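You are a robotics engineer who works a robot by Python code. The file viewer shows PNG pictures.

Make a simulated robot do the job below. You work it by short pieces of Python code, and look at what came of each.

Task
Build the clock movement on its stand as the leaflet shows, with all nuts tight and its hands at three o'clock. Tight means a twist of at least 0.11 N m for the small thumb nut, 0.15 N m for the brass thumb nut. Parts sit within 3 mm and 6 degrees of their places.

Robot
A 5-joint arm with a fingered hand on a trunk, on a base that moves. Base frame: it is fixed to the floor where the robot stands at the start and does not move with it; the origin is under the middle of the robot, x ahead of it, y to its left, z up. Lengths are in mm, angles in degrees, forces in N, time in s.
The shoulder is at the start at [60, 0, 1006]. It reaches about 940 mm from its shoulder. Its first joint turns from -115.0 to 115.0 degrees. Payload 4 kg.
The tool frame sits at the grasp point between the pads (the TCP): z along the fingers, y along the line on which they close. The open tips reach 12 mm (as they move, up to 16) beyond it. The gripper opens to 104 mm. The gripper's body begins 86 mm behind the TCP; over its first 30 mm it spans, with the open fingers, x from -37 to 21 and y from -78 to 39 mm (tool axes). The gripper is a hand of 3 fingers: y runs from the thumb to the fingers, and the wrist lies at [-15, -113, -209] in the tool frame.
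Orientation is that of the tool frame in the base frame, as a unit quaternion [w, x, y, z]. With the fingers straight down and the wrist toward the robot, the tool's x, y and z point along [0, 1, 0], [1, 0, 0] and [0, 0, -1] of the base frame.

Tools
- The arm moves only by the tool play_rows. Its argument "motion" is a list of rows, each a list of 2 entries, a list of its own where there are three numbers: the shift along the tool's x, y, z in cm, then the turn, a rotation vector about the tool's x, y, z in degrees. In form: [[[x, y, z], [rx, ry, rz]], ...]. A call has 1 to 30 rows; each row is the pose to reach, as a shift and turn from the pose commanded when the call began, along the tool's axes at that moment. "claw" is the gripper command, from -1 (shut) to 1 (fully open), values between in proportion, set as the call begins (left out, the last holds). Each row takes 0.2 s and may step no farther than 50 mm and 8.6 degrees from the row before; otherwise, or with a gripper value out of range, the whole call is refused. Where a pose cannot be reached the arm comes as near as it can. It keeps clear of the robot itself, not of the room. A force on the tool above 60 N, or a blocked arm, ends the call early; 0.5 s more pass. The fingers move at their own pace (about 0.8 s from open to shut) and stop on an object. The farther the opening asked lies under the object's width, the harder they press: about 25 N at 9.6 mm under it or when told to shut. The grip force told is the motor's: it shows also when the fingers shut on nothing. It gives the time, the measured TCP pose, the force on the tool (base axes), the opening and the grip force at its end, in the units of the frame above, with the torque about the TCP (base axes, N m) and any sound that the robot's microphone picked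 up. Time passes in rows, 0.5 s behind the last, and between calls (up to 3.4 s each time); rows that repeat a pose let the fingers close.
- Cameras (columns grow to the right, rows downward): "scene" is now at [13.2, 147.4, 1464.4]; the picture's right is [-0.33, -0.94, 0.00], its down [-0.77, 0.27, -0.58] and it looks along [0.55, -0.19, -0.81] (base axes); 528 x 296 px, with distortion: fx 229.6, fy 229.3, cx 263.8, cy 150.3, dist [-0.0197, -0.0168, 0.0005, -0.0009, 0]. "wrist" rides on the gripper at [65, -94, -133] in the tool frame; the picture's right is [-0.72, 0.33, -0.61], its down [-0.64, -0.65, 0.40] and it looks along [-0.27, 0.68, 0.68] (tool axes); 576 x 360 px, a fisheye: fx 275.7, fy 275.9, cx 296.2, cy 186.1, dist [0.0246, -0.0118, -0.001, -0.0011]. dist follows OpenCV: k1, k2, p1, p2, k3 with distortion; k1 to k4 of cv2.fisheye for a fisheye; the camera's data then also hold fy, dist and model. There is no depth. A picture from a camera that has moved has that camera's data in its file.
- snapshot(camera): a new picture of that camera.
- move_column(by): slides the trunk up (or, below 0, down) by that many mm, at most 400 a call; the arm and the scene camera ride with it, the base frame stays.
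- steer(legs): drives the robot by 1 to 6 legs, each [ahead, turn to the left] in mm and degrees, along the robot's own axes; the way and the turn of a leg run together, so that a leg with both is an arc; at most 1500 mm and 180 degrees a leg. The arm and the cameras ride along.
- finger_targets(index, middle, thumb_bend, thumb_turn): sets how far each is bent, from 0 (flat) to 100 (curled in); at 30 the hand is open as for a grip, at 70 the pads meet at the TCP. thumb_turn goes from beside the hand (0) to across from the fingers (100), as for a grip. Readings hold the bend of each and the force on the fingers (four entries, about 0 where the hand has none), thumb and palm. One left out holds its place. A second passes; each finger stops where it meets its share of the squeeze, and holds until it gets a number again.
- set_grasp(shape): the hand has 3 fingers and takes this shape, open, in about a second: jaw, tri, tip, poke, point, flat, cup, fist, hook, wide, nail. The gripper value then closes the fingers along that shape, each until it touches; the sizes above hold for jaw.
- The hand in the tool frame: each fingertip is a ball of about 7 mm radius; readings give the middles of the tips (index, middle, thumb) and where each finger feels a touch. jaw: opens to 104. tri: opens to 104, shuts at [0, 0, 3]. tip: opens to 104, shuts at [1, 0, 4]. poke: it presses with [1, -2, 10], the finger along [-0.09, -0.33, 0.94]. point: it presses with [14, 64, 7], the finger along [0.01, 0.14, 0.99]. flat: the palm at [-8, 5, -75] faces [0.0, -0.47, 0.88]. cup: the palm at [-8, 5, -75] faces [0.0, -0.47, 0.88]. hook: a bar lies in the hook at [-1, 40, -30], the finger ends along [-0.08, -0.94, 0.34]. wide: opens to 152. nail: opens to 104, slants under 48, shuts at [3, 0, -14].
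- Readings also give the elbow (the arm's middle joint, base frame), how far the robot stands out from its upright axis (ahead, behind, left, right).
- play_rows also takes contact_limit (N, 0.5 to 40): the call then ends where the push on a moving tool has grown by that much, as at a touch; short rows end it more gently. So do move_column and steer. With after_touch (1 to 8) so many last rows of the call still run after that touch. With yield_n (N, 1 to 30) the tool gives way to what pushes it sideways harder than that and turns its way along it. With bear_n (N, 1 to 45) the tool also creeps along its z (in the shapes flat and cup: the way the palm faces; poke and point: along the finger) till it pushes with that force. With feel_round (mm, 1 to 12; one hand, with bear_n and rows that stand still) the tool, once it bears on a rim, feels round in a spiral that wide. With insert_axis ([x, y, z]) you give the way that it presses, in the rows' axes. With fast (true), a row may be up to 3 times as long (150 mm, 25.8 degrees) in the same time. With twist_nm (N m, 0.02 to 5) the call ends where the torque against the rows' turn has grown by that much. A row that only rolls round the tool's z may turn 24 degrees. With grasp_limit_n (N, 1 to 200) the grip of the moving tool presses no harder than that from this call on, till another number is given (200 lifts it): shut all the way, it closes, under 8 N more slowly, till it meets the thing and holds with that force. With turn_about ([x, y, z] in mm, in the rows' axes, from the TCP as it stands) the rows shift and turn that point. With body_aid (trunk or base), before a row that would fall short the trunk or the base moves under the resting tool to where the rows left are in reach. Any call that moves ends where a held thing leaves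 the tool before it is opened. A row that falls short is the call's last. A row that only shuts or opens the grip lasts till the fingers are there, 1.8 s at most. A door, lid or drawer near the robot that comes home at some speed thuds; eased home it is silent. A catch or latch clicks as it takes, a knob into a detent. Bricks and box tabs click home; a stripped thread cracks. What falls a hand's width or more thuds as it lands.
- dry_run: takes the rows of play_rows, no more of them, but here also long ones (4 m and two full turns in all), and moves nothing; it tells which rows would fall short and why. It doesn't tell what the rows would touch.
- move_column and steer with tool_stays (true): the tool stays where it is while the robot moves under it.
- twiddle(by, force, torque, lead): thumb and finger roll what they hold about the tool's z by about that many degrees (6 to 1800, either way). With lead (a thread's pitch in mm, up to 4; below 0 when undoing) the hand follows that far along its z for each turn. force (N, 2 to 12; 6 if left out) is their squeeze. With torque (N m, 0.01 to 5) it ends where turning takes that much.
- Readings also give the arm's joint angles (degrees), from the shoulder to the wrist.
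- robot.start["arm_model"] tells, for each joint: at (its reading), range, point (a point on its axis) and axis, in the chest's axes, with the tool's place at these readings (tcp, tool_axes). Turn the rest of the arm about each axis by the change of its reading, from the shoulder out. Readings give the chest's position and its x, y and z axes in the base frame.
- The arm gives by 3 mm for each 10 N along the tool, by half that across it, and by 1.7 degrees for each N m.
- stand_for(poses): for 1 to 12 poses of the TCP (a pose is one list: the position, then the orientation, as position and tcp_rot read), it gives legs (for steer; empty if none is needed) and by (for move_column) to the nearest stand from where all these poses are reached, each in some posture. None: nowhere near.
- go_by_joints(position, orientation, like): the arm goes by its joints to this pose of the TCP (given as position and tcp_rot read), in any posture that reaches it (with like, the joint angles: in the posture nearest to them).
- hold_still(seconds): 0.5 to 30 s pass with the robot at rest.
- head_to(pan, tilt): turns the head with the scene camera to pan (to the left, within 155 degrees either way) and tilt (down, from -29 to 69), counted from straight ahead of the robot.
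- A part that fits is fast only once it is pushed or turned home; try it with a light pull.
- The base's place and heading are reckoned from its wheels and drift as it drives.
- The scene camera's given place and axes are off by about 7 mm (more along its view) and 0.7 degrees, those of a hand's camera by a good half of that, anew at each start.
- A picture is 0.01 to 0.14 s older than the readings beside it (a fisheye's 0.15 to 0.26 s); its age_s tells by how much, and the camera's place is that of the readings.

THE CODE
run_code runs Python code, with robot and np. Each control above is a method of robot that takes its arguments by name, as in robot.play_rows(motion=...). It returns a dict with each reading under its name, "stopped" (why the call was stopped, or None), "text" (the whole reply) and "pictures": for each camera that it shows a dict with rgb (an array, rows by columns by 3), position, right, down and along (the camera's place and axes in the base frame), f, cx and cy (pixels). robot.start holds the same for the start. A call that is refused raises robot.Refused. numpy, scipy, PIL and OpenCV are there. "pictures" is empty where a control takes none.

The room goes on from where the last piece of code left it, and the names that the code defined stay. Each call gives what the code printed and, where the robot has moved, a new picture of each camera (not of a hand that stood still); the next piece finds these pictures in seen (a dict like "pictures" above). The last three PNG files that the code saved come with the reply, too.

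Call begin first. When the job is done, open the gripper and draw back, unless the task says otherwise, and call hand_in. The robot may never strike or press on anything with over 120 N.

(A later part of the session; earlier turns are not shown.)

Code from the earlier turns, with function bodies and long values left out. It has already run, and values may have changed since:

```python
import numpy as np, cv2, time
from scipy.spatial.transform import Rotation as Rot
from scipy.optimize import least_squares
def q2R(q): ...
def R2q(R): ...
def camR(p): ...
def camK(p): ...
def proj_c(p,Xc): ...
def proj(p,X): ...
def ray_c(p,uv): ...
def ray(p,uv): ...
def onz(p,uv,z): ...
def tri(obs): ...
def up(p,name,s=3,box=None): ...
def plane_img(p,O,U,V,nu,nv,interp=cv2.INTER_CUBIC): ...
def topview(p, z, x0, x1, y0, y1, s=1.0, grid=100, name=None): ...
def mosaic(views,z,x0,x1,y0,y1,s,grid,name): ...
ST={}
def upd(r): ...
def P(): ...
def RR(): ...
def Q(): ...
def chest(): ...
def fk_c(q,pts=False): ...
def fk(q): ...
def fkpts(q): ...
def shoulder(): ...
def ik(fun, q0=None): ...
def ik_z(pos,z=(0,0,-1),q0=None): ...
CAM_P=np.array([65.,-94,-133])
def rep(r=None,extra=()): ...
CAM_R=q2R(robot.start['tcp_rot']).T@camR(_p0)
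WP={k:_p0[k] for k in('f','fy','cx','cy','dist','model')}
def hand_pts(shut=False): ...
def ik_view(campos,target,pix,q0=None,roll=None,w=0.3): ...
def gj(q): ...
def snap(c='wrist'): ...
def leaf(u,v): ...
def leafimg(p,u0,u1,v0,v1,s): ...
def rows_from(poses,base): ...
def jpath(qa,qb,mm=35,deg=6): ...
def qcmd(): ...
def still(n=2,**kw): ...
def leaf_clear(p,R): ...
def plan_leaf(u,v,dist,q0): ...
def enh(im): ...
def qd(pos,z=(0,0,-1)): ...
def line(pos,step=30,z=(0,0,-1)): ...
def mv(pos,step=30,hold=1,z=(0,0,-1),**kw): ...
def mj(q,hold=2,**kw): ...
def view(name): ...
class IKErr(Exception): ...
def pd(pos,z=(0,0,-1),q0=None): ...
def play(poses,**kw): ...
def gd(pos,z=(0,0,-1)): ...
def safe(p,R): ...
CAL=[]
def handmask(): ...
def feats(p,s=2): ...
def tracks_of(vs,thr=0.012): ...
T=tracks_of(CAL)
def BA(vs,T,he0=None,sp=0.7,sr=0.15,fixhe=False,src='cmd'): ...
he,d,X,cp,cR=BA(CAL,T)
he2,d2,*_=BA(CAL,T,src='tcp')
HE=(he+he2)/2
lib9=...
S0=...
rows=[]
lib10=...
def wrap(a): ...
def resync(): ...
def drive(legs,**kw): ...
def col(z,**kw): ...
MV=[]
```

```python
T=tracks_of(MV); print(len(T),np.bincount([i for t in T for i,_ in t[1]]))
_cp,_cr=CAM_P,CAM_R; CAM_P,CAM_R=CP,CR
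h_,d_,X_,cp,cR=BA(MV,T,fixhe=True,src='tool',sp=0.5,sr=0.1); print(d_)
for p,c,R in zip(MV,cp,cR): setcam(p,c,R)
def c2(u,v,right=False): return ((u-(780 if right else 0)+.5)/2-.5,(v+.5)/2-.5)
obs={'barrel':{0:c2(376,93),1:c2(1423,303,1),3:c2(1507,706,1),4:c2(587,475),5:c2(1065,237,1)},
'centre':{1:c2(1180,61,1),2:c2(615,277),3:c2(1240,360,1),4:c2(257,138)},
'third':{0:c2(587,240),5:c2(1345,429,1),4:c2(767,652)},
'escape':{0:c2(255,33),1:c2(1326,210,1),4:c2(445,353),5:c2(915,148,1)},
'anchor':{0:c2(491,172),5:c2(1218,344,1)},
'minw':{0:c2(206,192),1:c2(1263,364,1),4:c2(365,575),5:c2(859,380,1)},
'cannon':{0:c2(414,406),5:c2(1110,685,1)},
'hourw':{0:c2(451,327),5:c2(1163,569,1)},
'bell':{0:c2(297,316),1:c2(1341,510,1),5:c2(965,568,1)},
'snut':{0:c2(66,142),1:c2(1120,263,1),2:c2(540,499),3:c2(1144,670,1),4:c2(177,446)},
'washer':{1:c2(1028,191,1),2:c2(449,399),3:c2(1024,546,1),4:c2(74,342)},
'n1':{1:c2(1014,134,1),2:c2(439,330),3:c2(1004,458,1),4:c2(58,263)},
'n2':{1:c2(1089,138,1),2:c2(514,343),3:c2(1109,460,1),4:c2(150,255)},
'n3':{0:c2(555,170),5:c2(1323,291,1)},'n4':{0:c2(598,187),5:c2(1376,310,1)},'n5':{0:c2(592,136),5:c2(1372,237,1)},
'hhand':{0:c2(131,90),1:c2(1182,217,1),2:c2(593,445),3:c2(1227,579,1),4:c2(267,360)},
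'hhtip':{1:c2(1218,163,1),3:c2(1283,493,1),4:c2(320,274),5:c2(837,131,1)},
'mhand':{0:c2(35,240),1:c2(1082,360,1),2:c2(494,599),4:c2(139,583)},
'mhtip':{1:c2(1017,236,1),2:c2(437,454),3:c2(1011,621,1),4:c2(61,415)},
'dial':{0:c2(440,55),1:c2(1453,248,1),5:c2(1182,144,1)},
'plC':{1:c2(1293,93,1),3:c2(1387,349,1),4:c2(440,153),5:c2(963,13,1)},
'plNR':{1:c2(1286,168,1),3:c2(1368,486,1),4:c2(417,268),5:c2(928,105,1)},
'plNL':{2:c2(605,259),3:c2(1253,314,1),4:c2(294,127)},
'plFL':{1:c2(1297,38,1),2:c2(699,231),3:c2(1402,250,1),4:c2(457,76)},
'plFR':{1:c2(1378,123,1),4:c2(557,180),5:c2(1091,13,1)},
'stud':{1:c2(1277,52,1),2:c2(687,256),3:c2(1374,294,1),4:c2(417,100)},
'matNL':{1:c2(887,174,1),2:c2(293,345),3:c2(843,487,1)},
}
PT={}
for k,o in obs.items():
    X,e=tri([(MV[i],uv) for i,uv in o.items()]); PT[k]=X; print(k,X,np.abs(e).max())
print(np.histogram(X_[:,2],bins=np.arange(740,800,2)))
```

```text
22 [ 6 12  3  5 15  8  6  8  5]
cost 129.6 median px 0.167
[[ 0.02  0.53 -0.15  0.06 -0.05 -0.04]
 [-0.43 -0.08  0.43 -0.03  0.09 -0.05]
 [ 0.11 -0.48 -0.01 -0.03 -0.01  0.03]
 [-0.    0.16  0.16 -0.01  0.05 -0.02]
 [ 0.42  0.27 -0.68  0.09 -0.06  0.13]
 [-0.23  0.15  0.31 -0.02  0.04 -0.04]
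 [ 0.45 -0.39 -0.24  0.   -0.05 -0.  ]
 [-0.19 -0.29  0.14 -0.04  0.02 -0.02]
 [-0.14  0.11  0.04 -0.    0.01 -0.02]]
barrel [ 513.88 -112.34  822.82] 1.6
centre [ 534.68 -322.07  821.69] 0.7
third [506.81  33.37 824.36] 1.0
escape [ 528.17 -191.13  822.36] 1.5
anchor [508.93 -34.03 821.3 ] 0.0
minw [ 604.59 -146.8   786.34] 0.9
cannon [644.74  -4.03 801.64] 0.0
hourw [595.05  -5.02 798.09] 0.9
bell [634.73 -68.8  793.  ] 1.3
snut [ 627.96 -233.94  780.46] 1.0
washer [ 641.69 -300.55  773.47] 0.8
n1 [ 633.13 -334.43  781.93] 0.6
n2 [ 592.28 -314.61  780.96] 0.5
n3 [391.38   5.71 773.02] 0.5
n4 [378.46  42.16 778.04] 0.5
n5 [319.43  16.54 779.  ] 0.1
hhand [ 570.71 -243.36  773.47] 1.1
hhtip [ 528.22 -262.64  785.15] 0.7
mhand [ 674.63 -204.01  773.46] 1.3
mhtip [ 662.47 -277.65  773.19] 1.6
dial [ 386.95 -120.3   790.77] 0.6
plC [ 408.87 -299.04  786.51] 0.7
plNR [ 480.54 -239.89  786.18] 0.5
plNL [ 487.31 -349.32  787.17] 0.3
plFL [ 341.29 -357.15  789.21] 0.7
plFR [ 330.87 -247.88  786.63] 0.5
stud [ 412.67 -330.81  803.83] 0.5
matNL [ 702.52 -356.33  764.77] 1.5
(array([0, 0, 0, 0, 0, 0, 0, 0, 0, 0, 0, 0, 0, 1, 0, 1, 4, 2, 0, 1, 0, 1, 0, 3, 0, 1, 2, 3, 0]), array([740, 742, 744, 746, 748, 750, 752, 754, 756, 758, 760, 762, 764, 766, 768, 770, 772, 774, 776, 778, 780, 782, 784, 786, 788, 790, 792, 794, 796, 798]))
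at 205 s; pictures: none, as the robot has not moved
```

```python
def best_views(X,vs,n=2,minang=25):
    out=[]; hm=handmask()
    for i,p in enumerate(vs):
        uv=proj(p,[X,X-np.array([0,0,30.])]); d=X-p['position']
        if (uv[:,0]>10).all() and (uv[:,0]<566).all() and (uv[:,1]>5).all() and (uv[:,1]<355).all() and all(hm[int(v),int(u)] for u,v in uv):
            out.append((np.hypot(d[0],d[1])/np.linalg.norm(d)**1.6,i))
    return [i for _,i in sorted(out,reverse=True)[:n]]
rows=[]
for names in (['barrel','centre','third','escape'],['anchor','minw','cannon','hourw']):
    rows.append(np.hstack([sideimg(MV[best_views(PT[k],MV)[0]],PT[k],38,745,840,5) for k in names]))
save(gain(np.vstack(rows)))
rows=[]
for names in (['snut','washer','n1','n2'],['n3','n5','hhand','mhand']):
    rows.append(np.hstack([sideimg(MV[best_views(PT[k],MV)[0]],PT[k],22,750,800,8) for k in names]))
save(gain(np.vstack(rows)),'b.png')
```

```text
at 205 s; pictures: a.png, b.png
```

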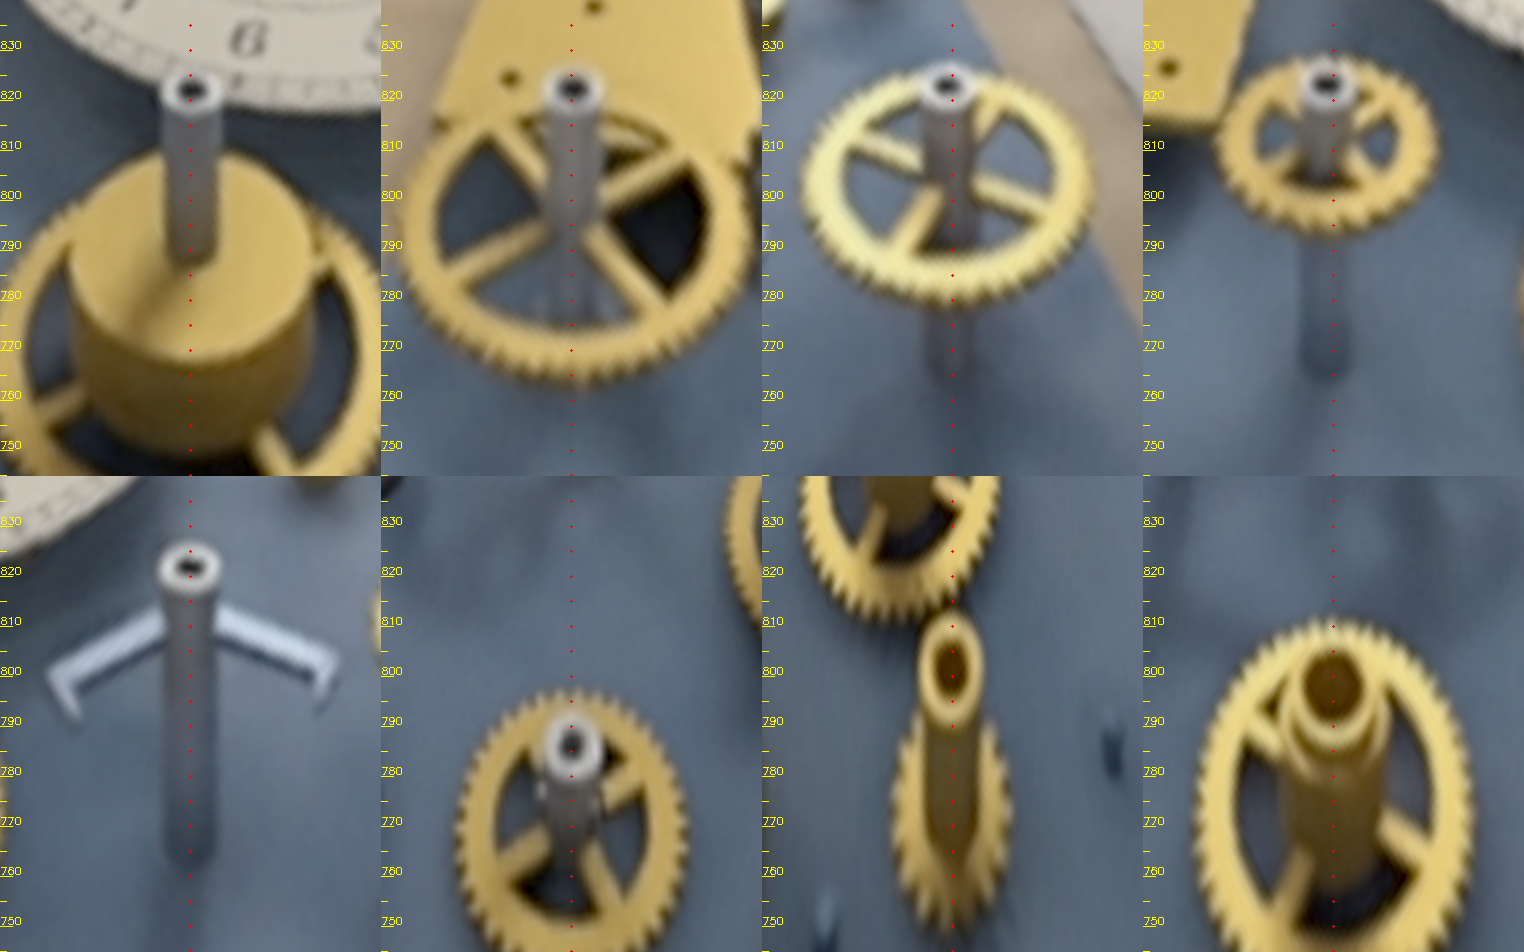

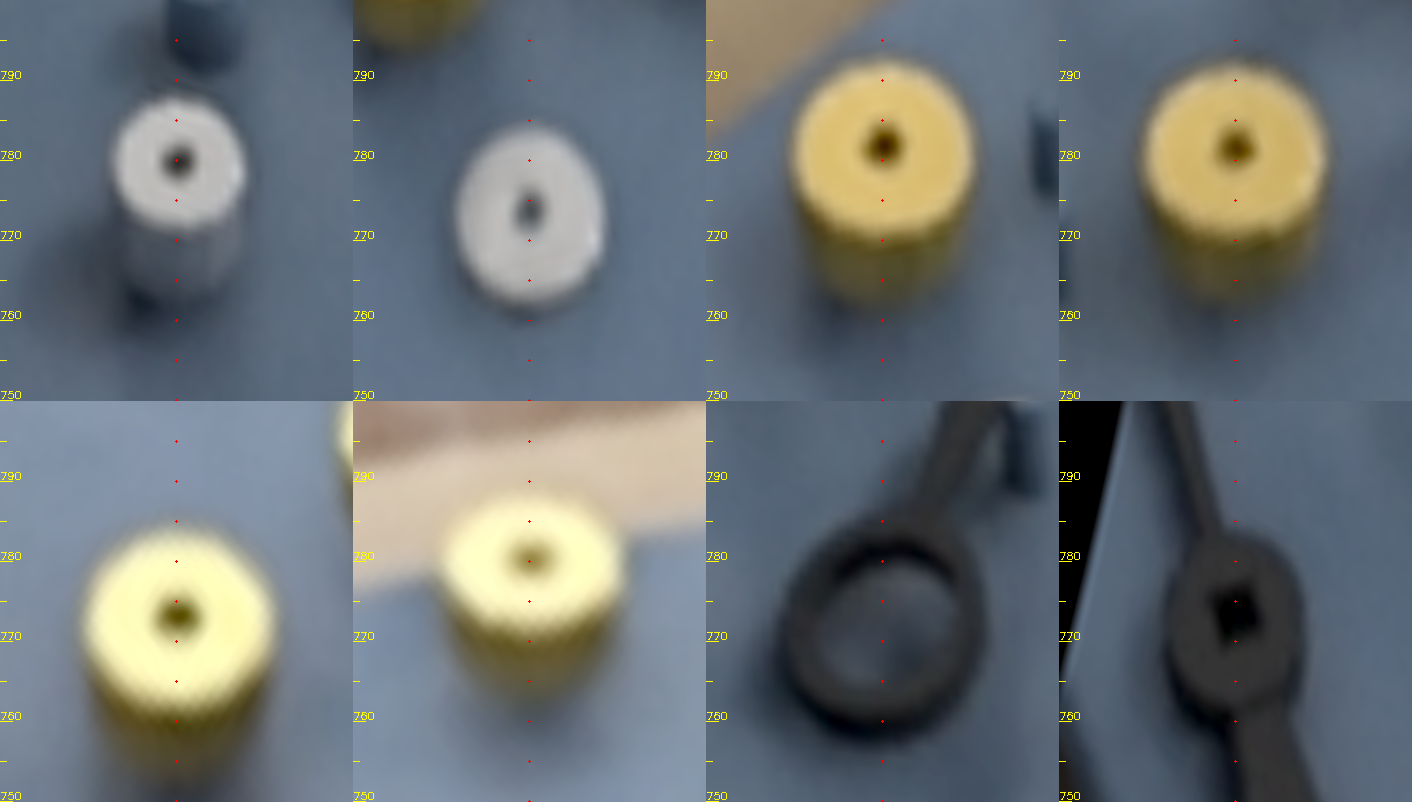

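```python
lib11=r'''
CAM_P,CAM_R=CP,CR
from scipy.ndimage import map_coordinates, gaussian_filter1d
HM=handmask()
def chan(p,ch):
    k='_ch'+ch
    if k not in p:
        a=p['rgb'].astype(np.float32)
        p[k]={'R':a[...,0],'L':a.mean(2),'Y':(a[...,0]+a[...,1])/2-a[...,2],'B':a[...,2]}[ch]
    return p[k]
def edges(p,X,Xo,sign,ch='R',W=2.0,mask=HM,ming=4.0):
    # X: points on the model edge, Xo: points a little outward; returns found image points, ok flags, image normals
    a=proj(p,X); b=proj(p,Xo); t=np.gradient(a,axis=0); t/=np.linalg.norm(t,axis=1)[:,None]+1e-9
    n=np.stack([t[:,1],-t[:,0]],1); n*=np.sign(((b-a)*n).sum(1))[:,None]
    s=np.arange(-W-1,W+1.01,0.25); pts=a[:,None]+n[:,None]*s[None,:,None]
    pr=map_coordinates(chan(p,ch),[pts[...,1],pts[...,0]],order=3,mode='nearest',prefilter=True)
    g=gaussian_filter1d(pr,1.5,axis=1,order=1)*4; g=np.abs(g) if sign==0 else g*sign
    k=np.argmax(g[:,4:-4],1)+4; i=np.arange(len(k)); g0,g1,g2=g[i,k-1],g[i,k],g[i,k+1]
    ok=(g1>=g0)&(g1>=g2)&(g1>ming); off=s[k]+0.25*0.5*(g0-g2)/np.minimum(g0-2*g1+g2,-1e-6)
    uv=a+n*off[:,None]
    ok&=(a[:,0]>3)&(a[:,0]<572)&(a[:,1]>3)&(a[:,1]<356)
    if mask is not None: ok&=mask[np.clip(a[:,1].astype(int),0,359),np.clip(a[:,0].astype(int),0,575)]>0
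    return uv,ok,n,g1
def circ(c,r,ang,ax=None):
    u=np.stack([np.cos(ang),np.sin(ang),0*ang],1)
    if ax is not None: u=u@Rot.from_rotvec([-ax[1],ax[0],0]).as_matrix().T
    return np.array(c,float)+r*u
def efit(vs,par,free,curves,Ws=(3,2,1.2,1.2),campri=(0.5,0.1),prior={},mask=HM,verbose=True,pts=None):
    # curves: list of (fn(par,view)->(X,Xo), sign, ch, view indices or None)
    par=dict(par); n=len(vs); d=np.zeros((n,6)); c0=[(p['position'].copy(),camR(p)) for p in vs]; par0=dict(par)
    def cam(i,d):
        dR=Rot.from_rotvec(np.radians(d[i,3:])).as_matrix(); t=vs[i]['tool'][0] if 'tool' in vs[i] else c0[i][0]
        return t+dR@(c0[i][0]-t)+d[i,:3],dR@c0[i][1]
    for W in Ws:
        tv=[setcam(dict(p),*cam(i,d)) for i,p in enumerate(vs)]
        O=[]
        for ci,(fn,sign,ch,vi) in enumerate(curves):
            for i in (range(n) if vi is None else vi):
                X,Xo=fn(par,tv[i]); a=proj(tv[i],X)
                if not((a[:,0]>3)&(a[:,0]<572)&(a[:,1]>3)&(a[:,1]<356)).any(): continue
                chan(vs[i],ch); tv[i]['_ch'+ch]=vs[i]['_ch'+ch]
                uv,ok,nn,g=edges(tv[i],X,Xo,sign,ch,W,mask)
                if ok.sum()>=4:
                    ok&=g>0.35*np.percentile(g[ok],70); O.append((ci,i,uv[ok],nn[ok],ok))
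        nf=len(free)
        def res(x,split=False):
            pp=dict(par); pp.update(zip(free,x[:nf])); dd=x[nf:].reshape(n,6) if campri else d
            cs=[cam(i,dd) for i in range(n)]; out=[]
            for ci,i,uv,nn,ok in O:
                X=curves[ci][0](pp,tv[i])[0][ok]; out.append(((proj_c(WP,(X-cs[i][0])@cs[i][1])-uv)*nn).sum(1))
            if split: return out
            e=np.concatenate(out)/0.3; e=np.sign(e)*np.sqrt(2*np.log1p(e*e/2))
            ex=[(pp[k]-par0[k])/prior.get(k,30.) for k in free]
            if pts:
                for fn,i,uv in pts: ex+=list((proj_c(WP,(fn(pp)-cs[i][0])@cs[i][1])[0]-uv)/0.3)
            return np.r_[0.6*e,ex,(dd/np.array([campri[0]]*3+[campri[1]]*3)).ravel() if campri else []]
        x0=np.r_[[par[k] for k in free],d.ravel() if campri else []]
        s=least_squares(res,x0,method='lm',max_nfev=12*(len(x0)+1),x_scale=1.0,diff_step=None)
        par.update(zip(free,[float(v) for v in s.x[:nf]]))
        if campri: d=s.x[nf:].reshape(n,6)
    out=res(s.x,True); sd=np.sqrt(np.abs(np.diag(np.linalg.pinv(s.jac.T@s.jac))))
    tv=[setcam(dict(p),*cam(i,d)) for i,p in enumerate(vs)]
    if verbose: print(' '.join(f'{k}={par[k]:.2f}±{e:.2f}' for k,e in zip(free,sd)),'| n',sum(len(o) for o in out),'med %.2f'%np.median(np.abs(np.concatenate(out))))
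    return par,tv,d,O
def C(nm,zk,rk,sign=-1,ch='R',vi=None,N=36,dz=0.,arc=None):
    ang=np.linspace(0,2*np.pi,N,endpoint=False) if arc is None else np.radians(np.linspace(arc[0],arc[1],N))
    def fn(par,p):
        z=par[zk]+dz; ax=None; c=np.array([par[nm+'x'],par[nm+'y'],z])
        if nm+'a' in par:
            ax=np.radians([par[nm+'a'],par[nm+'b']]); c[:2]+=ax*(z-par[nm+'z'])
        r=par[rk] if isinstance(rk,str) else rk
        return circ(c,r,ang,ax),circ(c,r+0.5,ang,ax)
    return (fn,sign,ch,vi)
def overlay(p,par,curves,center,half=45,s=6,extra=()):
    u,v=proj(p,center)[0]; u0=int(np.clip(u-half,0,576-2*half)); v0=int(np.clip(v-half,0,360-2*half))
    im=gain(up(p,None,s,(u0,v0,u0+2*half,v0+2*half)),1.3).copy()
    for X in [c[0](par,p)[0] for c in curves]+list(extra):
        for a in (proj(p,X)-[u0,v0]+0.5)*s-0.5: cv2.circle(im,(int(a[0]*16),int(a[1]*16)),18,(255,0,0),-1,cv2.LINE_AA,4)
    return im
'''
open('lib11.py','w').write(lib11); exec(lib11)
par={}; curves=[]; free=[]
def add(nm,r,zk=None,rk=None,**kw):
    for a,v in zip('xyz',PT[nm]): par[nm+a]=float(v); free.append(nm+a)
    rk=rk or nm+'r'
    if rk not in par: par[rk]=r; free.append(rk)
    curves.append(C(nm,nm+'z',rk,**kw))
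for k in ('barrel','centre','third','escape','anchor','minw'): add(k,6.2,rk='piper',ch='B',N=20)
PT['n3']=onz(MV[5],c2(1323,291,1),780.5)[0]; PT['n4']=onz(MV[5],c2(1376,310,1),780.5)[0]; PT['n5']=onz(MV[5],c2(1372,237,1),780.5)[0]
for k in ('n1','n2','n3','n4','n5'): add(k,11.3,N=24)
add('snut',8.2,N=24); add('washer',9.2,N=24); add('dial',78,N=60,ch='R')
t0=time.time(); par,tv,d,O=efit(MV,par,free,curves,Ws=(3,2,1.2)); print(d,time.time()-t0)
ims=[overlay(tv[i],par,curves,PT[k],45,4) for i,k in [(4,'barrel'),(4,'n2'),(3,'centre'),(5,'n3'),(6,'n3'),(5,'dial'),(7,'escape'),(0,'anchor')]]
save(np.vstack([np.hstack(ims[:4]),np.hstack(ims[4:])]))
```

```text
barrelx=514.34±0.32 barrely=-112.36±0.21 barrelz=823.75±0.40 piper=5.93±0.03 centrex=536.10±0.39 centrey=-321.41±0.33 centrez=823.32±0.50 thirdx=506.38±0.78 thirdy=32.35±0.49 thirdz=824.01±0.85 escapex=528.73±0.31 escapey=-191.72±0.23 escapez=823.43±0.41 anchorx=509.83±0.34 anchory=-34.49±0.27 anchorz=823.65±0.46 minwx=604.96±0.24 minwy=-147.07±0.21 minwz=787.73±0.45 n1x=633.21±0.28 n1y=-334.29±0.36 n1z=781.53±0.55 n1r=11.06±0.06 n2x=592.69±0.30 n2y=-314.19±0.32 n2z=781.69±0.52 n2r=11.08±0.05 n3x=399.77±0.68 n3y=3.41±0.38 n3z=781.24±0.71 n3r=10.90±0.09 n4x=380.87±0.81 n4y=41.18±0.50 n4z=781.31±0.79 n4r=10.98±0.11 n5x=321.15±1.18 n5y=15.52±0.49 n5z=781.59±0.97 n5r=10.98±0.13 snutx=628.51±0.24 snuty=-233.90±0.23 snutz=781.85±0.46 snutr=8.06±0.05 washerx=641.49±0.26 washery=-300.74±0.31 washerz=772.78±0.54 washerr=9.16±0.06 dialx=392.32±0.54 dialy=-119.31±0.23 dialz=795.76±0.47 dialr=75.95±0.16 | n 1331 med 0.12
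[[ 0.54 -0.28  1.1  -0.08  0.09  0.02]
 [ 0.28  0.51  0.38  0.01 -0.03  0.03]
 [-0.2  -0.27 -0.2  -0.03  0.   -0.04]
 [ 0.25  0.65  0.13  0.06 -0.02  0.05]
 [-0.21 -0.56 -0.97  0.02  0.07 -0.09]
 [-0.5  -0.2  -0.35 -0.17  0.11  0.04]
 [ 0.04  0.05  0.2  -0.01  0.07  0.09]
 [-0.17  0.07 -0.27  0.04 -0.01 -0.03]
 [-0.02  0.01 -0.03 -0.02 -0.   -0.03]] 49.1561062335968
at 205 s; pictures: a.png
```

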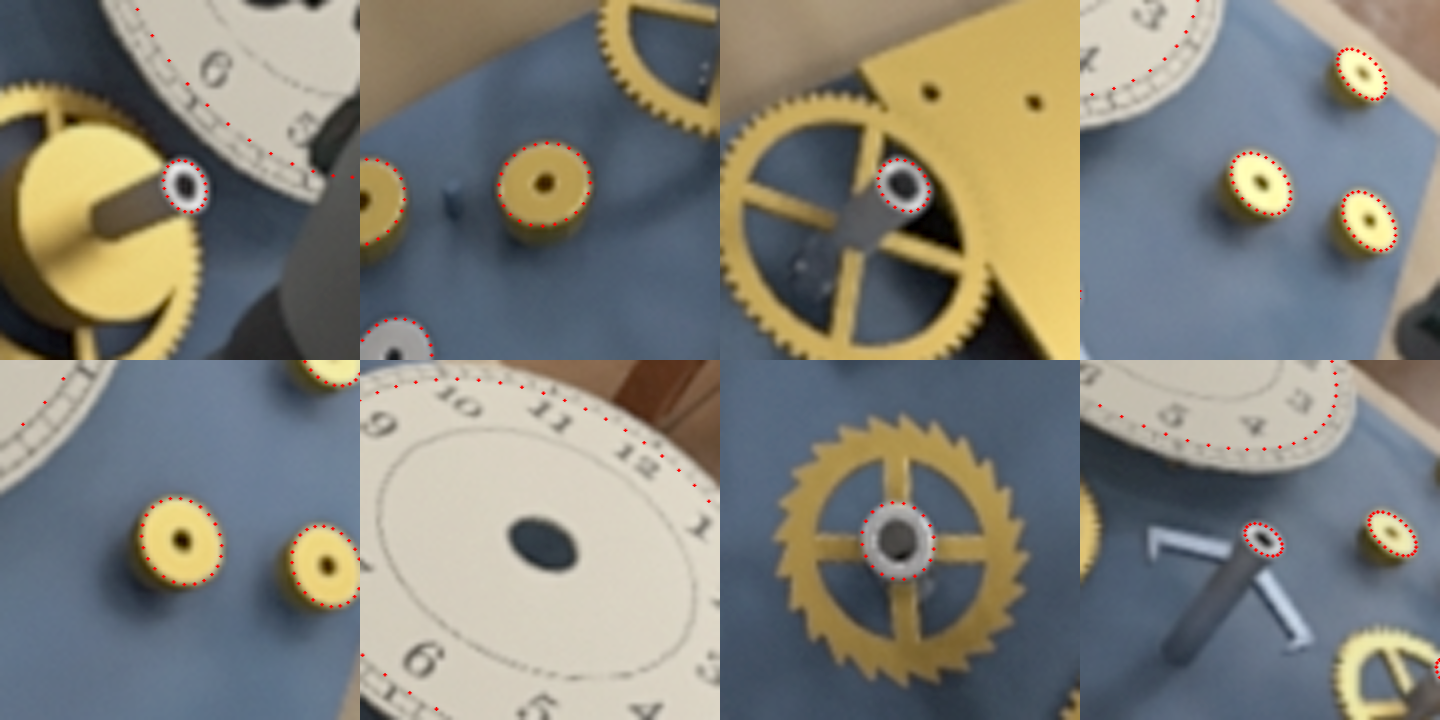

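```python
MV=tv; PAR=dict(par)
for k in ['barrel','centre','third','escape','anchor','minw','n1','n2','n3','n4','n5','snut','washer','dial']: PT[k]=np.array([par[k+a] for a in 'xyz'])
def fit1(vs,c,r,sign=-1,ch='R',N=48,Ws=(3,2,1.2),free='xyzr',prior={},name='',verbose=True,mask=HM):
    pp=dict(zip('xyz',map(float,c))); pp['r']=r; cv=[C('','z','r',sign,ch,None,N)]
    if verbose: print(name,end=': ')
    pp,_,_,O=efit(vs,pp,list(free),cv,Ws,campri=None,prior=prior,verbose=verbose,mask=mask); return pp,cv
ims=[]
for nm,c,r,sg,vi in [('dial',[390,-119.5,794],85,-1,5),('dialhole',[390,-119.5,794],11,1,5),('cannon',PT['cannon']+[0,0,1],6.3,-1,5),('hourw',PT['hourw']+[0,0,1],9,-1,5),
  ('barrel drum',[*PT['barrel'][:2],792],24,-1,5),('barrel rimin',[*PT['barrel'][:2],776],36,1,5),('centre rimin',[*PT['centre'][:2],796],29,1,3),('third rimin',[*PT['third'][:2],805],22,1,5),('escape rimin',[*PT['escape'][:2],813],15,1,4),('minw rimin',[*PT['minw'][:2],774],17,1,4),('hourw rimin',[*PT['hourw'][:2],777],22,1,5),('bell hole',PT['bell']+[0,0,1],3.3,1,5)]:
    pp,cv=fit1(MV,c,r,sg,name=nm,Ws=(3,2,1.2) if r>7 else (2,1.2)); PAR[nm]=pp
    ims.append(overlay(MV[vi],pp,cv,c,45 if r<50 else 90,4 if r<50 else 2))
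save(np.vstack([np.hstack(ims[:4]),np.hstack(ims[4:8]),np.hstack(ims[8:])]))
```

```text
dial: x=391.27±0.19 y=-119.44±0.08 z=794.60±0.19 r=85.44±0.10 | n 182 med 0.15
dialhole: x=391.92±0.16 y=-119.33±0.07 z=795.22±0.16 r=11.33±0.05 | n 240 med 0.13
cannon: x=643.79±0.09 y=-4.37±0.08 z=800.89±0.24 r=6.31±0.04 | n 92 med 0.04
hourw: x=591.61±0.19 y=-4.76±0.14 z=795.13±0.42 r=9.35±0.08 | n 70 med 0.25
barrel drum: x=514.50±0.07 y=-112.36±0.05 z=792.78±0.13 r=24.22±0.04 | n 211 med 0.13
barrel rimin: x=514.62±0.08 y=-112.33±0.06 z=775.88±0.16 r=33.58±0.04 | n 184 med 0.14
centre rimin: x=536.43±0.09 y=-321.32±0.08 z=799.70±0.14 r=27.63±0.04 | n 213 med 0.14
third rimin: x=506.14±0.24 y=32.53±0.15 z=806.73±0.30 r=21.69±0.07 | n 93 med 0.14
escape rimin: x=528.81±0.08 y=-191.77±0.06 z=813.61±0.12 r=14.81±0.04 | n 196 med 0.15
minw rimin: x=605.20±0.09 y=-147.09±0.07 z=773.39±0.19 r=15.67±0.05 | n 155 med 0.13
hourw rimin: x=592.22±0.17 y=-4.86±0.11 z=775.34±0.40 r=20.61±0.07 | n 82 med 0.12
bell hole: x=634.73±0.09 y=-69.03±0.06 z=793.51±0.19 r=2.47±0.04 | n 144 med 0.13
at 205 s; pictures: a.png
```

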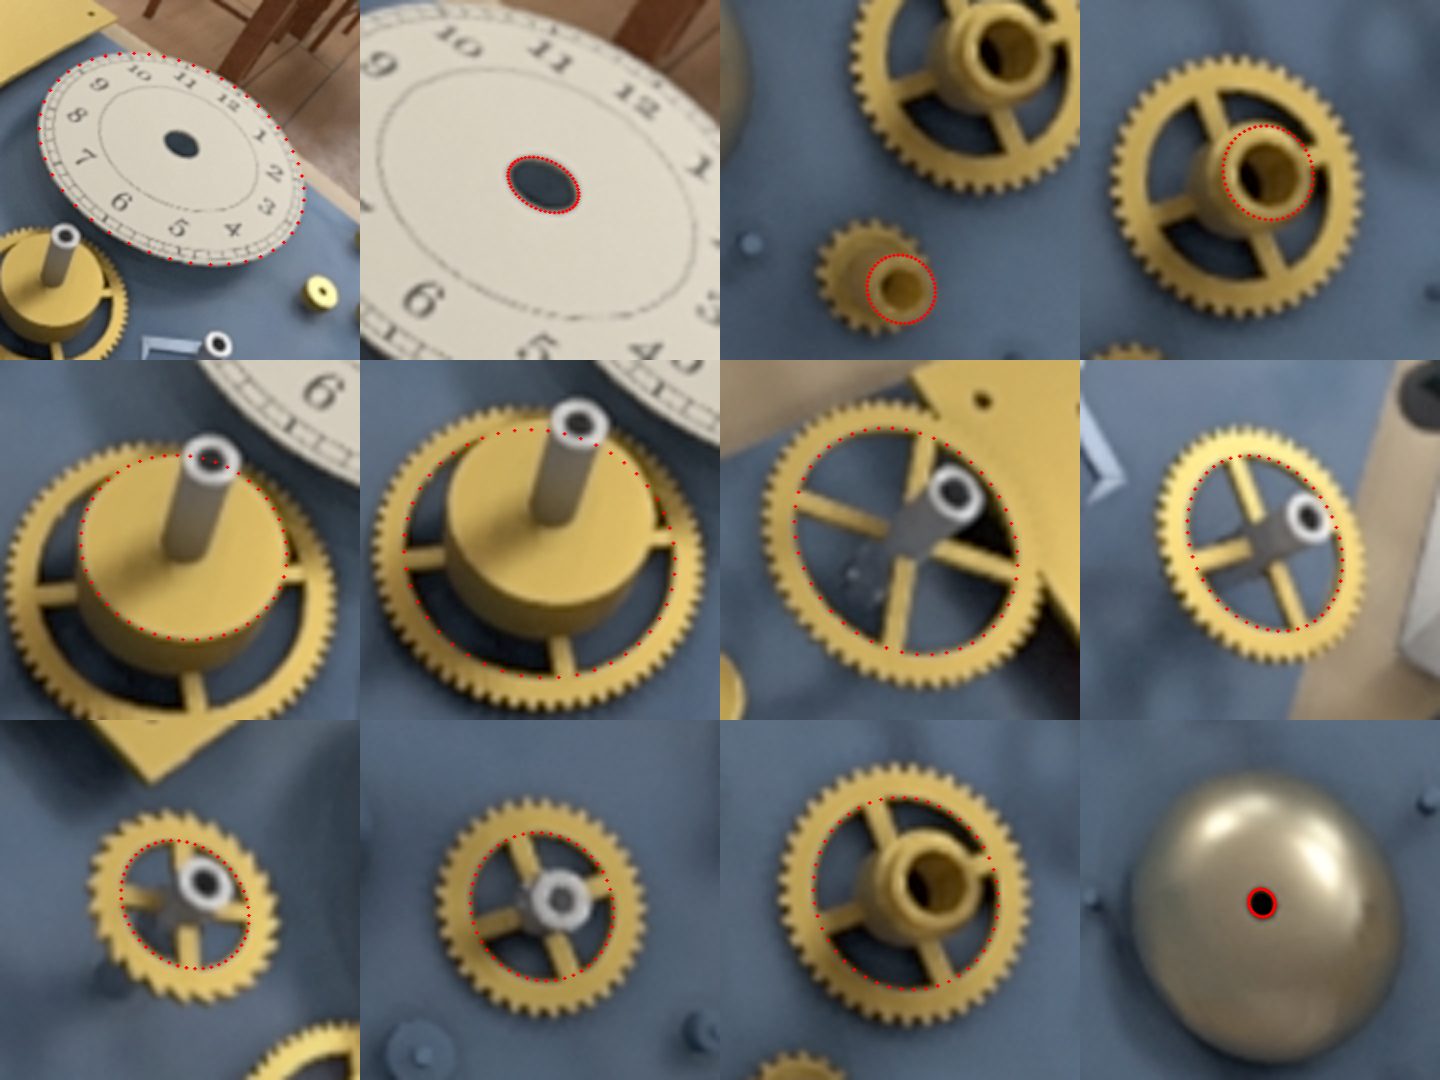

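```python
mv((600,-150,1050))
r=upd(robot.head_to(pan=-20,tilt=25)); ps=snap('scene'); sc=ps['position']; print(sc,shoulder())
best=[]
for sgn in (1,-1):
  for roll in (-120,-60,60,120):
    def f(p,R,q):
        c=p-R[:,2]*40; d=c-sc; n=np.linalg.norm(d); d=d/n
        return np.r_[0.5*(n-300),100*(R[:,0]*sgn-d),0.1*(q[0]-0),min(0,p[2]-1200)]
    q,e=ik(f,[0,0,90,-60,roll]); p,R=fk(q); best.append((e,q)); print(sgn,q,round(e,1),p,np.linalg.norm(p-sc).round(),fkpts(q)[2:4].round())
```

```text
[1125.6 -141.2 1654.7] [1097.6    -3.41 1150.6 ]
1 [  -0.    -11.64   83.92 -107.79 -121.18] 0.0 [ 943.55   32.86 1822.51] 303.0 [[1129.   -3. 1491.]
 [ 803.   -6. 1634.]]
1 [  -0.     -5.85   66.11 -107.6  -121.18] 0.0 [ 981.78   33.25 1855.91] 303.0 [[1095.   -3. 1492.]
 [ 805.   -6. 1700.]]
1 [  -0.    -16.81   99.13 -106.38 -121.18] 0.0 [ 913.83   32.56 1783.39] 303.0 [[1160.   -3. 1486.]
 [ 813.   -6. 1571.]]
1 [ -18.01  -18.     79.76 -115.    172.  ] 97.2 [1080.34    1.2  1796.89] 206.0 [[1163.   19. 1485.]
 [ 884.  -75. 1686.]]
-1 [-71.35 -18.     2.    75.43 -75.14] 7.6 [1065.22   -5.35 1914.91] 300.0 [[1119.   62. 1485.]
 [1160.  189. 1816.]]
-1 [   0.    -12.79   96.79 -104.61   66.07] 0.0 [ 870.    -44.17 1784.52] 303.0 [[1136.   -3. 1490.]
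 [ 787.   -7. 1564.]]
-1 [  -0.    -10.37   89.49 -104.9    66.07] 0.0 [ 882.73  -44.04 1806.93] 303.0 [[1122.   -3. 1491.]
 [ 781.   -7. 1595.]]
-1 [   0.     -1.5    62.22 -103.34   66.07] 0.0 [ 937.2   -43.49 1870.47] 303.0 [[1069.   -4. 1491.]
 [ 778.   -7. 1697.]]
at 212 s; pictures: scene, wrist
```

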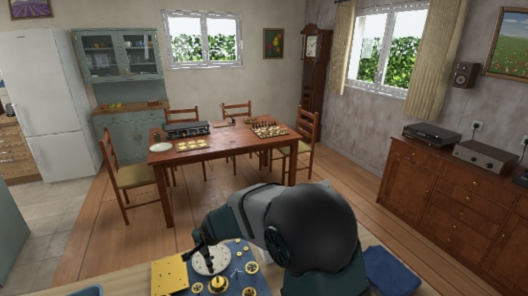

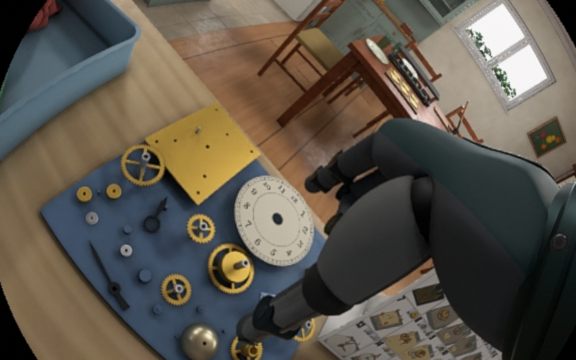

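```python
q=np.array([0,-10.37,89.49,-104.9,66.07]); r=mj(q); rep()
p,R=fk(q); c=p-R[:,2]*40; d=c-sc
pan=wrap(np.degrees(np.arctan2(d[1],d[0]))-ST['robot x, y, heading'][2]); tilt=-np.degrees(np.arctan2(d[2],np.hypot(d[0],d[1])))
upd(robot.head_to(pan=float(pan),tilt=float(max(tilt,-29))))
def handimg(ps,s=2.5):
    p,R=P(),RR()
    im=plane_img(ps,p+R@np.array([0,-100,-130]),R[:,1]/s,R[:,2]/s,int(190*s),int(160*s)).copy(); im=gain(im,1.8)
    for y in range(-80,81,20):
        for z in range(-120,21,20): cv2.circle(im,(int((y+100)*s),int((z+130)*s)),1 if (y or z) else 3,(255,0,0),-1)
    for t in ST['fingertips']: cv2.circle(im,(int((t[1]+100)*s),int((t[2]+130)*s)),int(7*s),(0,255,0),1)
    return im
HS={}; rows=[]
for sh in ('jaw','tri','tip','nail'):
    upd(robot.set_grasp(shape=sh)); row=[]
    for cl in (0.5,0,-0.35,-0.6,-0.77,-0.9):
        still(3,claw=cl); HS[sh,cl]=(ST['grip_width'],ST['fingertips'],ST['bend']); print(sh,cl,*HS[sh,cl])
        if cl in (0,-0.77): row.append(handimg(snap('scene'),2))
    rows.append(np.vstack(row))
save(np.hstack(rows))
```

```text
pos [ 882.7  -42.9 1808.4] z [ 0.13 -0.55  0.83] yawY 53.3 F [-1.3, 0.1, -0.3] M [-0.01, -0.04, 0.0] w 94.4 gf 0.0 stop: None
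jaw 0.5 77.4 [[5.8, 45.6, 3.4], [-11.2, 45.9, 4.2], [-0.4, -47.3, 2.6]] [40.0, 40.0, 41.0, 99.0]
jaw 0 51.6 [[6.2, 32.9, 4.5], [-10.5, 32.8, 4.0], [-0.4, -33.7, 3.1]] [50.0, 50.0, 50.0, 100.0]
jaw -0.35 33.7 [[5.9, 24.1, 4.0], [-11.8, 24.3, 3.5], [-0.7, -25.1, 3.2]] [57.0, 57.0, 56.0, 100.0]
jaw -0.6 21.9 [[6.0, 16.7, 4.5], [-11.2, 17.7, 4.0], [-0.1, -19.4, 2.2]] [63.0, 62.0, 61.0, 100.0]
jaw -0.77 9.6 [[6.1, 13.3, 3.6], [-10.9, 13.0, 4.7], [0.9, -13.6, 2.8]] [65.0, 66.0, 66.0, 100.0]
jaw -0.9 6.2 [[6.1, 8.0, 3.3], [-11.4, 10.1, 4.2], [0.0, -5.6, 1.0]] [70.0, 69.0, 68.0, 100.0]
tri 0.5 80.9 [[9.4, 45.9, 3.8], [-9.4, 47.1, 3.5], [-0.6, -46.4, 2.7]] [40.0, 40.0, 38.0, 99.0]
tri 0 51.3 [[8.5, 32.9, 3.9], [-9.2, 33.5, 4.6], [0.2, -33.6, 3.1]] [50.0, 50.0, 51.0, 100.0]
tri -0.35 33.9 [[7.8, 24.0, 3.8], [-9.4, 23.6, 5.3], [0.2, -23.5, 3.7]] [57.0, 57.0, 57.0, 100.0]
tri -0.6 19.7 [[8.5, 18.1, 3.8], [-8.8, 16.4, 3.7], [0.0, -18.3, 3.2]] [62.0, 62.0, 62.0, 100.0]
tri -0.77 11.5 [[9.5, 12.8, 4.1], [-9.6, 13.5, 4.0], [-0.6, -14.2, 3.3]] [65.0, 66.0, 66.0, 100.0]
tri -0.9 5.7 [[8.5, 9.0, 4.3], [-9.5, 9.1, 3.9], [0.5, -10.7, 2.8]] [68.0, 69.0, 68.0, 100.0]
tip 0.5 81.3 [[-0.1, 45.6, 4.6], [-9.0, -3.7, -47.4], [0.2, -47.2, 2.3]] [39.0, 93.0, 38.0, 99.0]
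tip 0 51.0 [[0.4, 32.6, 3.4], [-9.0, -3.7, -47.4], [0.0, -33.9, 3.3]] [50.0, 93.0, 51.0, 100.0]
tip -0.35 32.5 [[-0.8, 23.3, 3.6], [-9.0, -3.7, -47.4], [0.8, -25.3, 3.2]] [57.0, 93.0, 58.0, 100.0]
tip -0.6 19.5 [[-0.1, 17.4, 4.5], [-8.3, -3.7, -47.9], [-0.5, -18.3, 3.0]] [62.0, 93.0, 63.0, 100.0]
tip -0.77 11.0 [[1.7, 13.6, 3.5], [-9.6, -3.9, -46.2], [0.4, -13.8, 2.9]] [65.0, 93.0, 66.0, 100.0]
tip -0.9 5.5 [[2.1, 5.4, 3.5], [-8.9, -4.2, -51.9], [-0.3, -5.6, 2.3]] [70.0, 96.0, 69.0, 100.0]
nail 0.5 75.7 [[-0.4, 46.1, 3.5], [-8.8, -4.1, -47.4], [0.1, -45.9, 3.7]] [40.0, 93.0, 41.0, 99.0]
nail 0 53.0 [[0.2, 29.8, -10.3], [-9.3, -3.9, -48.7], [0.7, -31.9, -9.9]] [60.0, 93.0, 38.0, 100.0]
nail -0.35 33.0 [[2.1, 24.0, -13.8], [-9.0, -3.8, -47.1], [0.4, -24.0, -15.5]] [69.0, 93.0, 50.0, 100.0]
nail -0.6 21.4 [[2.2, 18.0, -14.0], [-9.0, -3.8, -47.1], [1.9, -18.4, -14.6]] [72.0, 93.0, 50.0, 100.0]
nail -0.77 11.2 [[3.2, 12.7, -13.4], [-8.8, -3.5, -47.9], [1.9, -13.4, -14.9]] [73.0, 93.0, 50.0, 100.0]
nail -0.9 5.6 [[4.3, 10.2, -12.5], [-8.8, -3.5, -47.9], [3.4, -11.2, -14.9]] [74.0, 93.0, 50.0, 100.0]
at 263 s; pictures: scene, wrist, a.png
```

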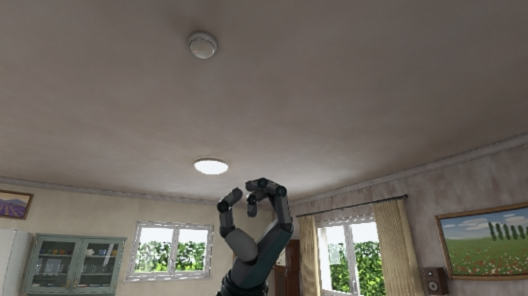

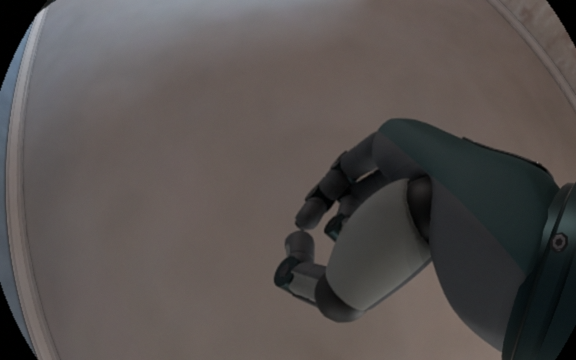

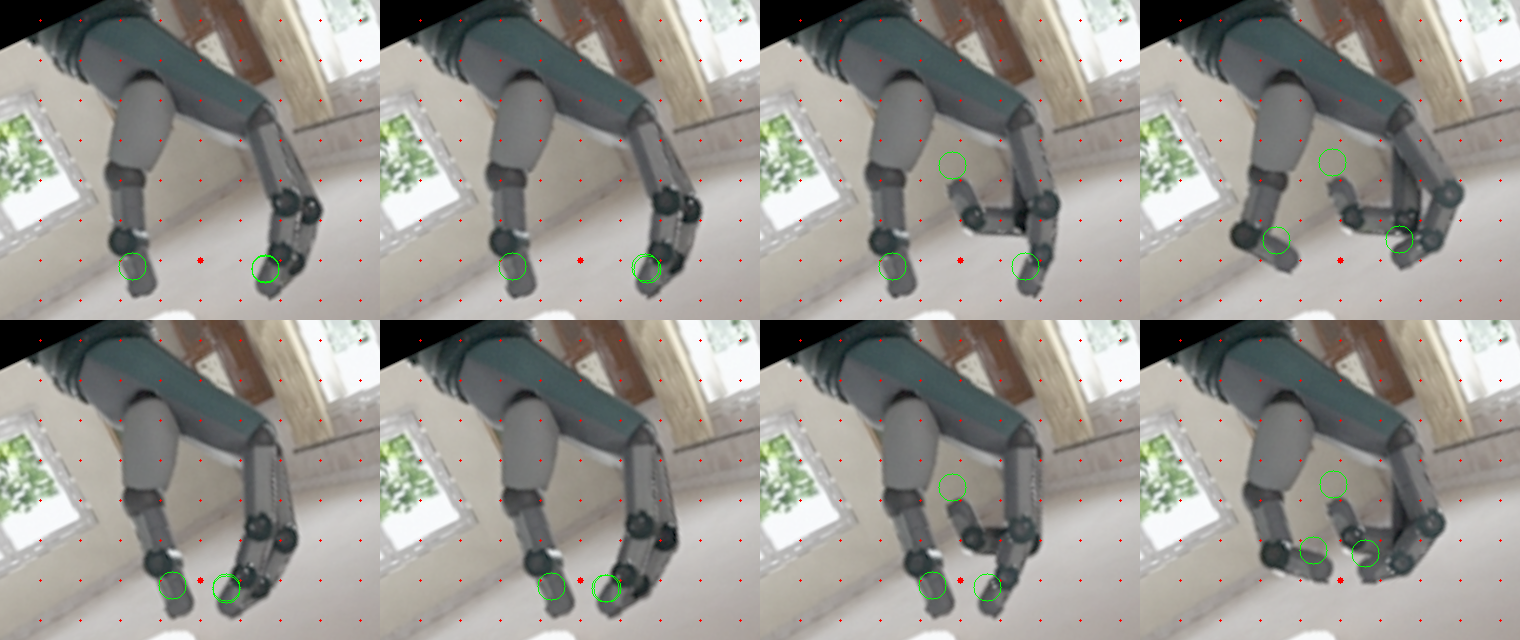

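```python
upd(robot.set_grasp(shape='tri')); still(3,claw=-0.3)
mj(qd((650,-50,1080))[0]); rep(); upd(robot.head_to(pan=-35,tilt=62))
lib12=r'''
def s2w(par,u,v,z):
    a=np.radians(par['syaw']); V=np.array([np.cos(a),np.sin(a)]); U=np.array([V[1],-V[0]])
    u,v,z=np.broadcast_arrays(np.asarray(u,float),np.asarray(v,float),np.asarray(z,float))
    return np.stack([par['sx']+u*U[0]+v*V[0],par['sy']+u*U[1]+v*V[1],z+par.get('sz',0.)],-1)
def g(par,k): return k(par) if callable(k) else (par[k] if isinstance(k,str) else k)
def SC(u,v,z,r,sign=-1,ch='R',N=16,vi=None):
    ang=np.linspace(0,2*np.pi,N,endpoint=False)
    def fn(par,p):
        c=s2w(par,g(par,u),g(par,v),g(par,z)); return circ(c,g(par,r),ang),circ(c,g(par,r)+.5,ang)
    return (fn,sign,ch,vi)
def SL(a,b,z,out,sign=-1,ch='R',N=14,vi=None,t0=0.06,t1=0.94):
    t=np.linspace(t0,t1,N)
    def fn(par,p):
        u=g(par,a[0])*(1-t)+g(par,b[0])*t; v=g(par,a[1])*(1-t)+g(par,b[1])*t
        return s2w(par,u,v,g(par,z)),s2w(par,u+out[0]*.5,v+out[1]*.5,g(par,z))
    return (fn,sign,ch,vi)
def SP(u,v,z0,z1,r,sign=-1,ch='B',N=6,vi=None):
    out=[]
    for sd in (1,-1):
        def fn(par,p,sd=sd):
            c=s2w(par,g(par,u),g(par,v),np.linspace(g(par,z0),g(par,z1),N)); d=c[0,:2]-p['position'][:2]; L=np.linalg.norm(d); d=d/L
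            rr=g(par,r); k=min(rr/L,0.9); n=np.r_[sd*np.sqrt(1-k*k)*np.array([d[1],-d[0]])-k*d,0]
            return c+n*rr,c+n*(rr+.5)
        out.append((fn,sign,ch,vi))
    return out
'''
open('lib12.py','w').write(lib12); exec(lib12)
SM=dict(sx=797.6,sy=267.0,syaw=189.2)
def w2s(par,X):
    a=np.radians(par['syaw']); V=np.array([np.cos(a),np.sin(a)]); U=np.array([V[1],-V[0]]); d=np.array(X[:2])-[par['sx'],par['sy']]; return np.array([d@U,d@V])
for k,xy in S0.items(): print(k,w2s(SM,xy))
def standtop(p,par,z,s=3,u0=-100,u1=100,v0=-110,v1=180,tick=20):
    O=s2w(par,u0,v1,z); im=plane_img(p,O,(s2w(par,u0+1,v1,z)-O)/s,(s2w(par,u0,v1-1,z)-O)/s,int((u1-u0)*s),int((v1-v0)*s)).copy(); im=gain(im)
    if tick:
        for u in np.arange(np.ceil(u0/tick)*tick,u1,tick):
            for v in np.arange(np.ceil(v0/tick)*tick,v1,tick): cv2.circle(im,(int((u-u0)*s),int((v1-v)*s)),1 if (u or v) else 2,(255,0,0),-1)
    return im
save(np.hstack([standtop(CAL[i],SM,788) for i in (3,13)]))
```

```text
pos [ 650.4  -48.8 1079.1] z [-0.  0. -1.] yawY -175.9 F [0.3, 0.5, -0.5] M [0.0, 0.0, 0.05] w 37.1 gf 0.1 stop: None
bell [  0.67 126.11]
pFL [-54.34  77.28]
pFR [55.76 75.35]
anchor [-0.51 78.19]
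escape [-0.21 46.23]
third [28.98 28.84]
centre [ 0.69 -0.11]
barrel [  1.08 -45.86]
pNR [ 53.84 -75.99]
pNL [-56.61 -74.31]
at 276 s; pictures: scene, wrist, a.png
```

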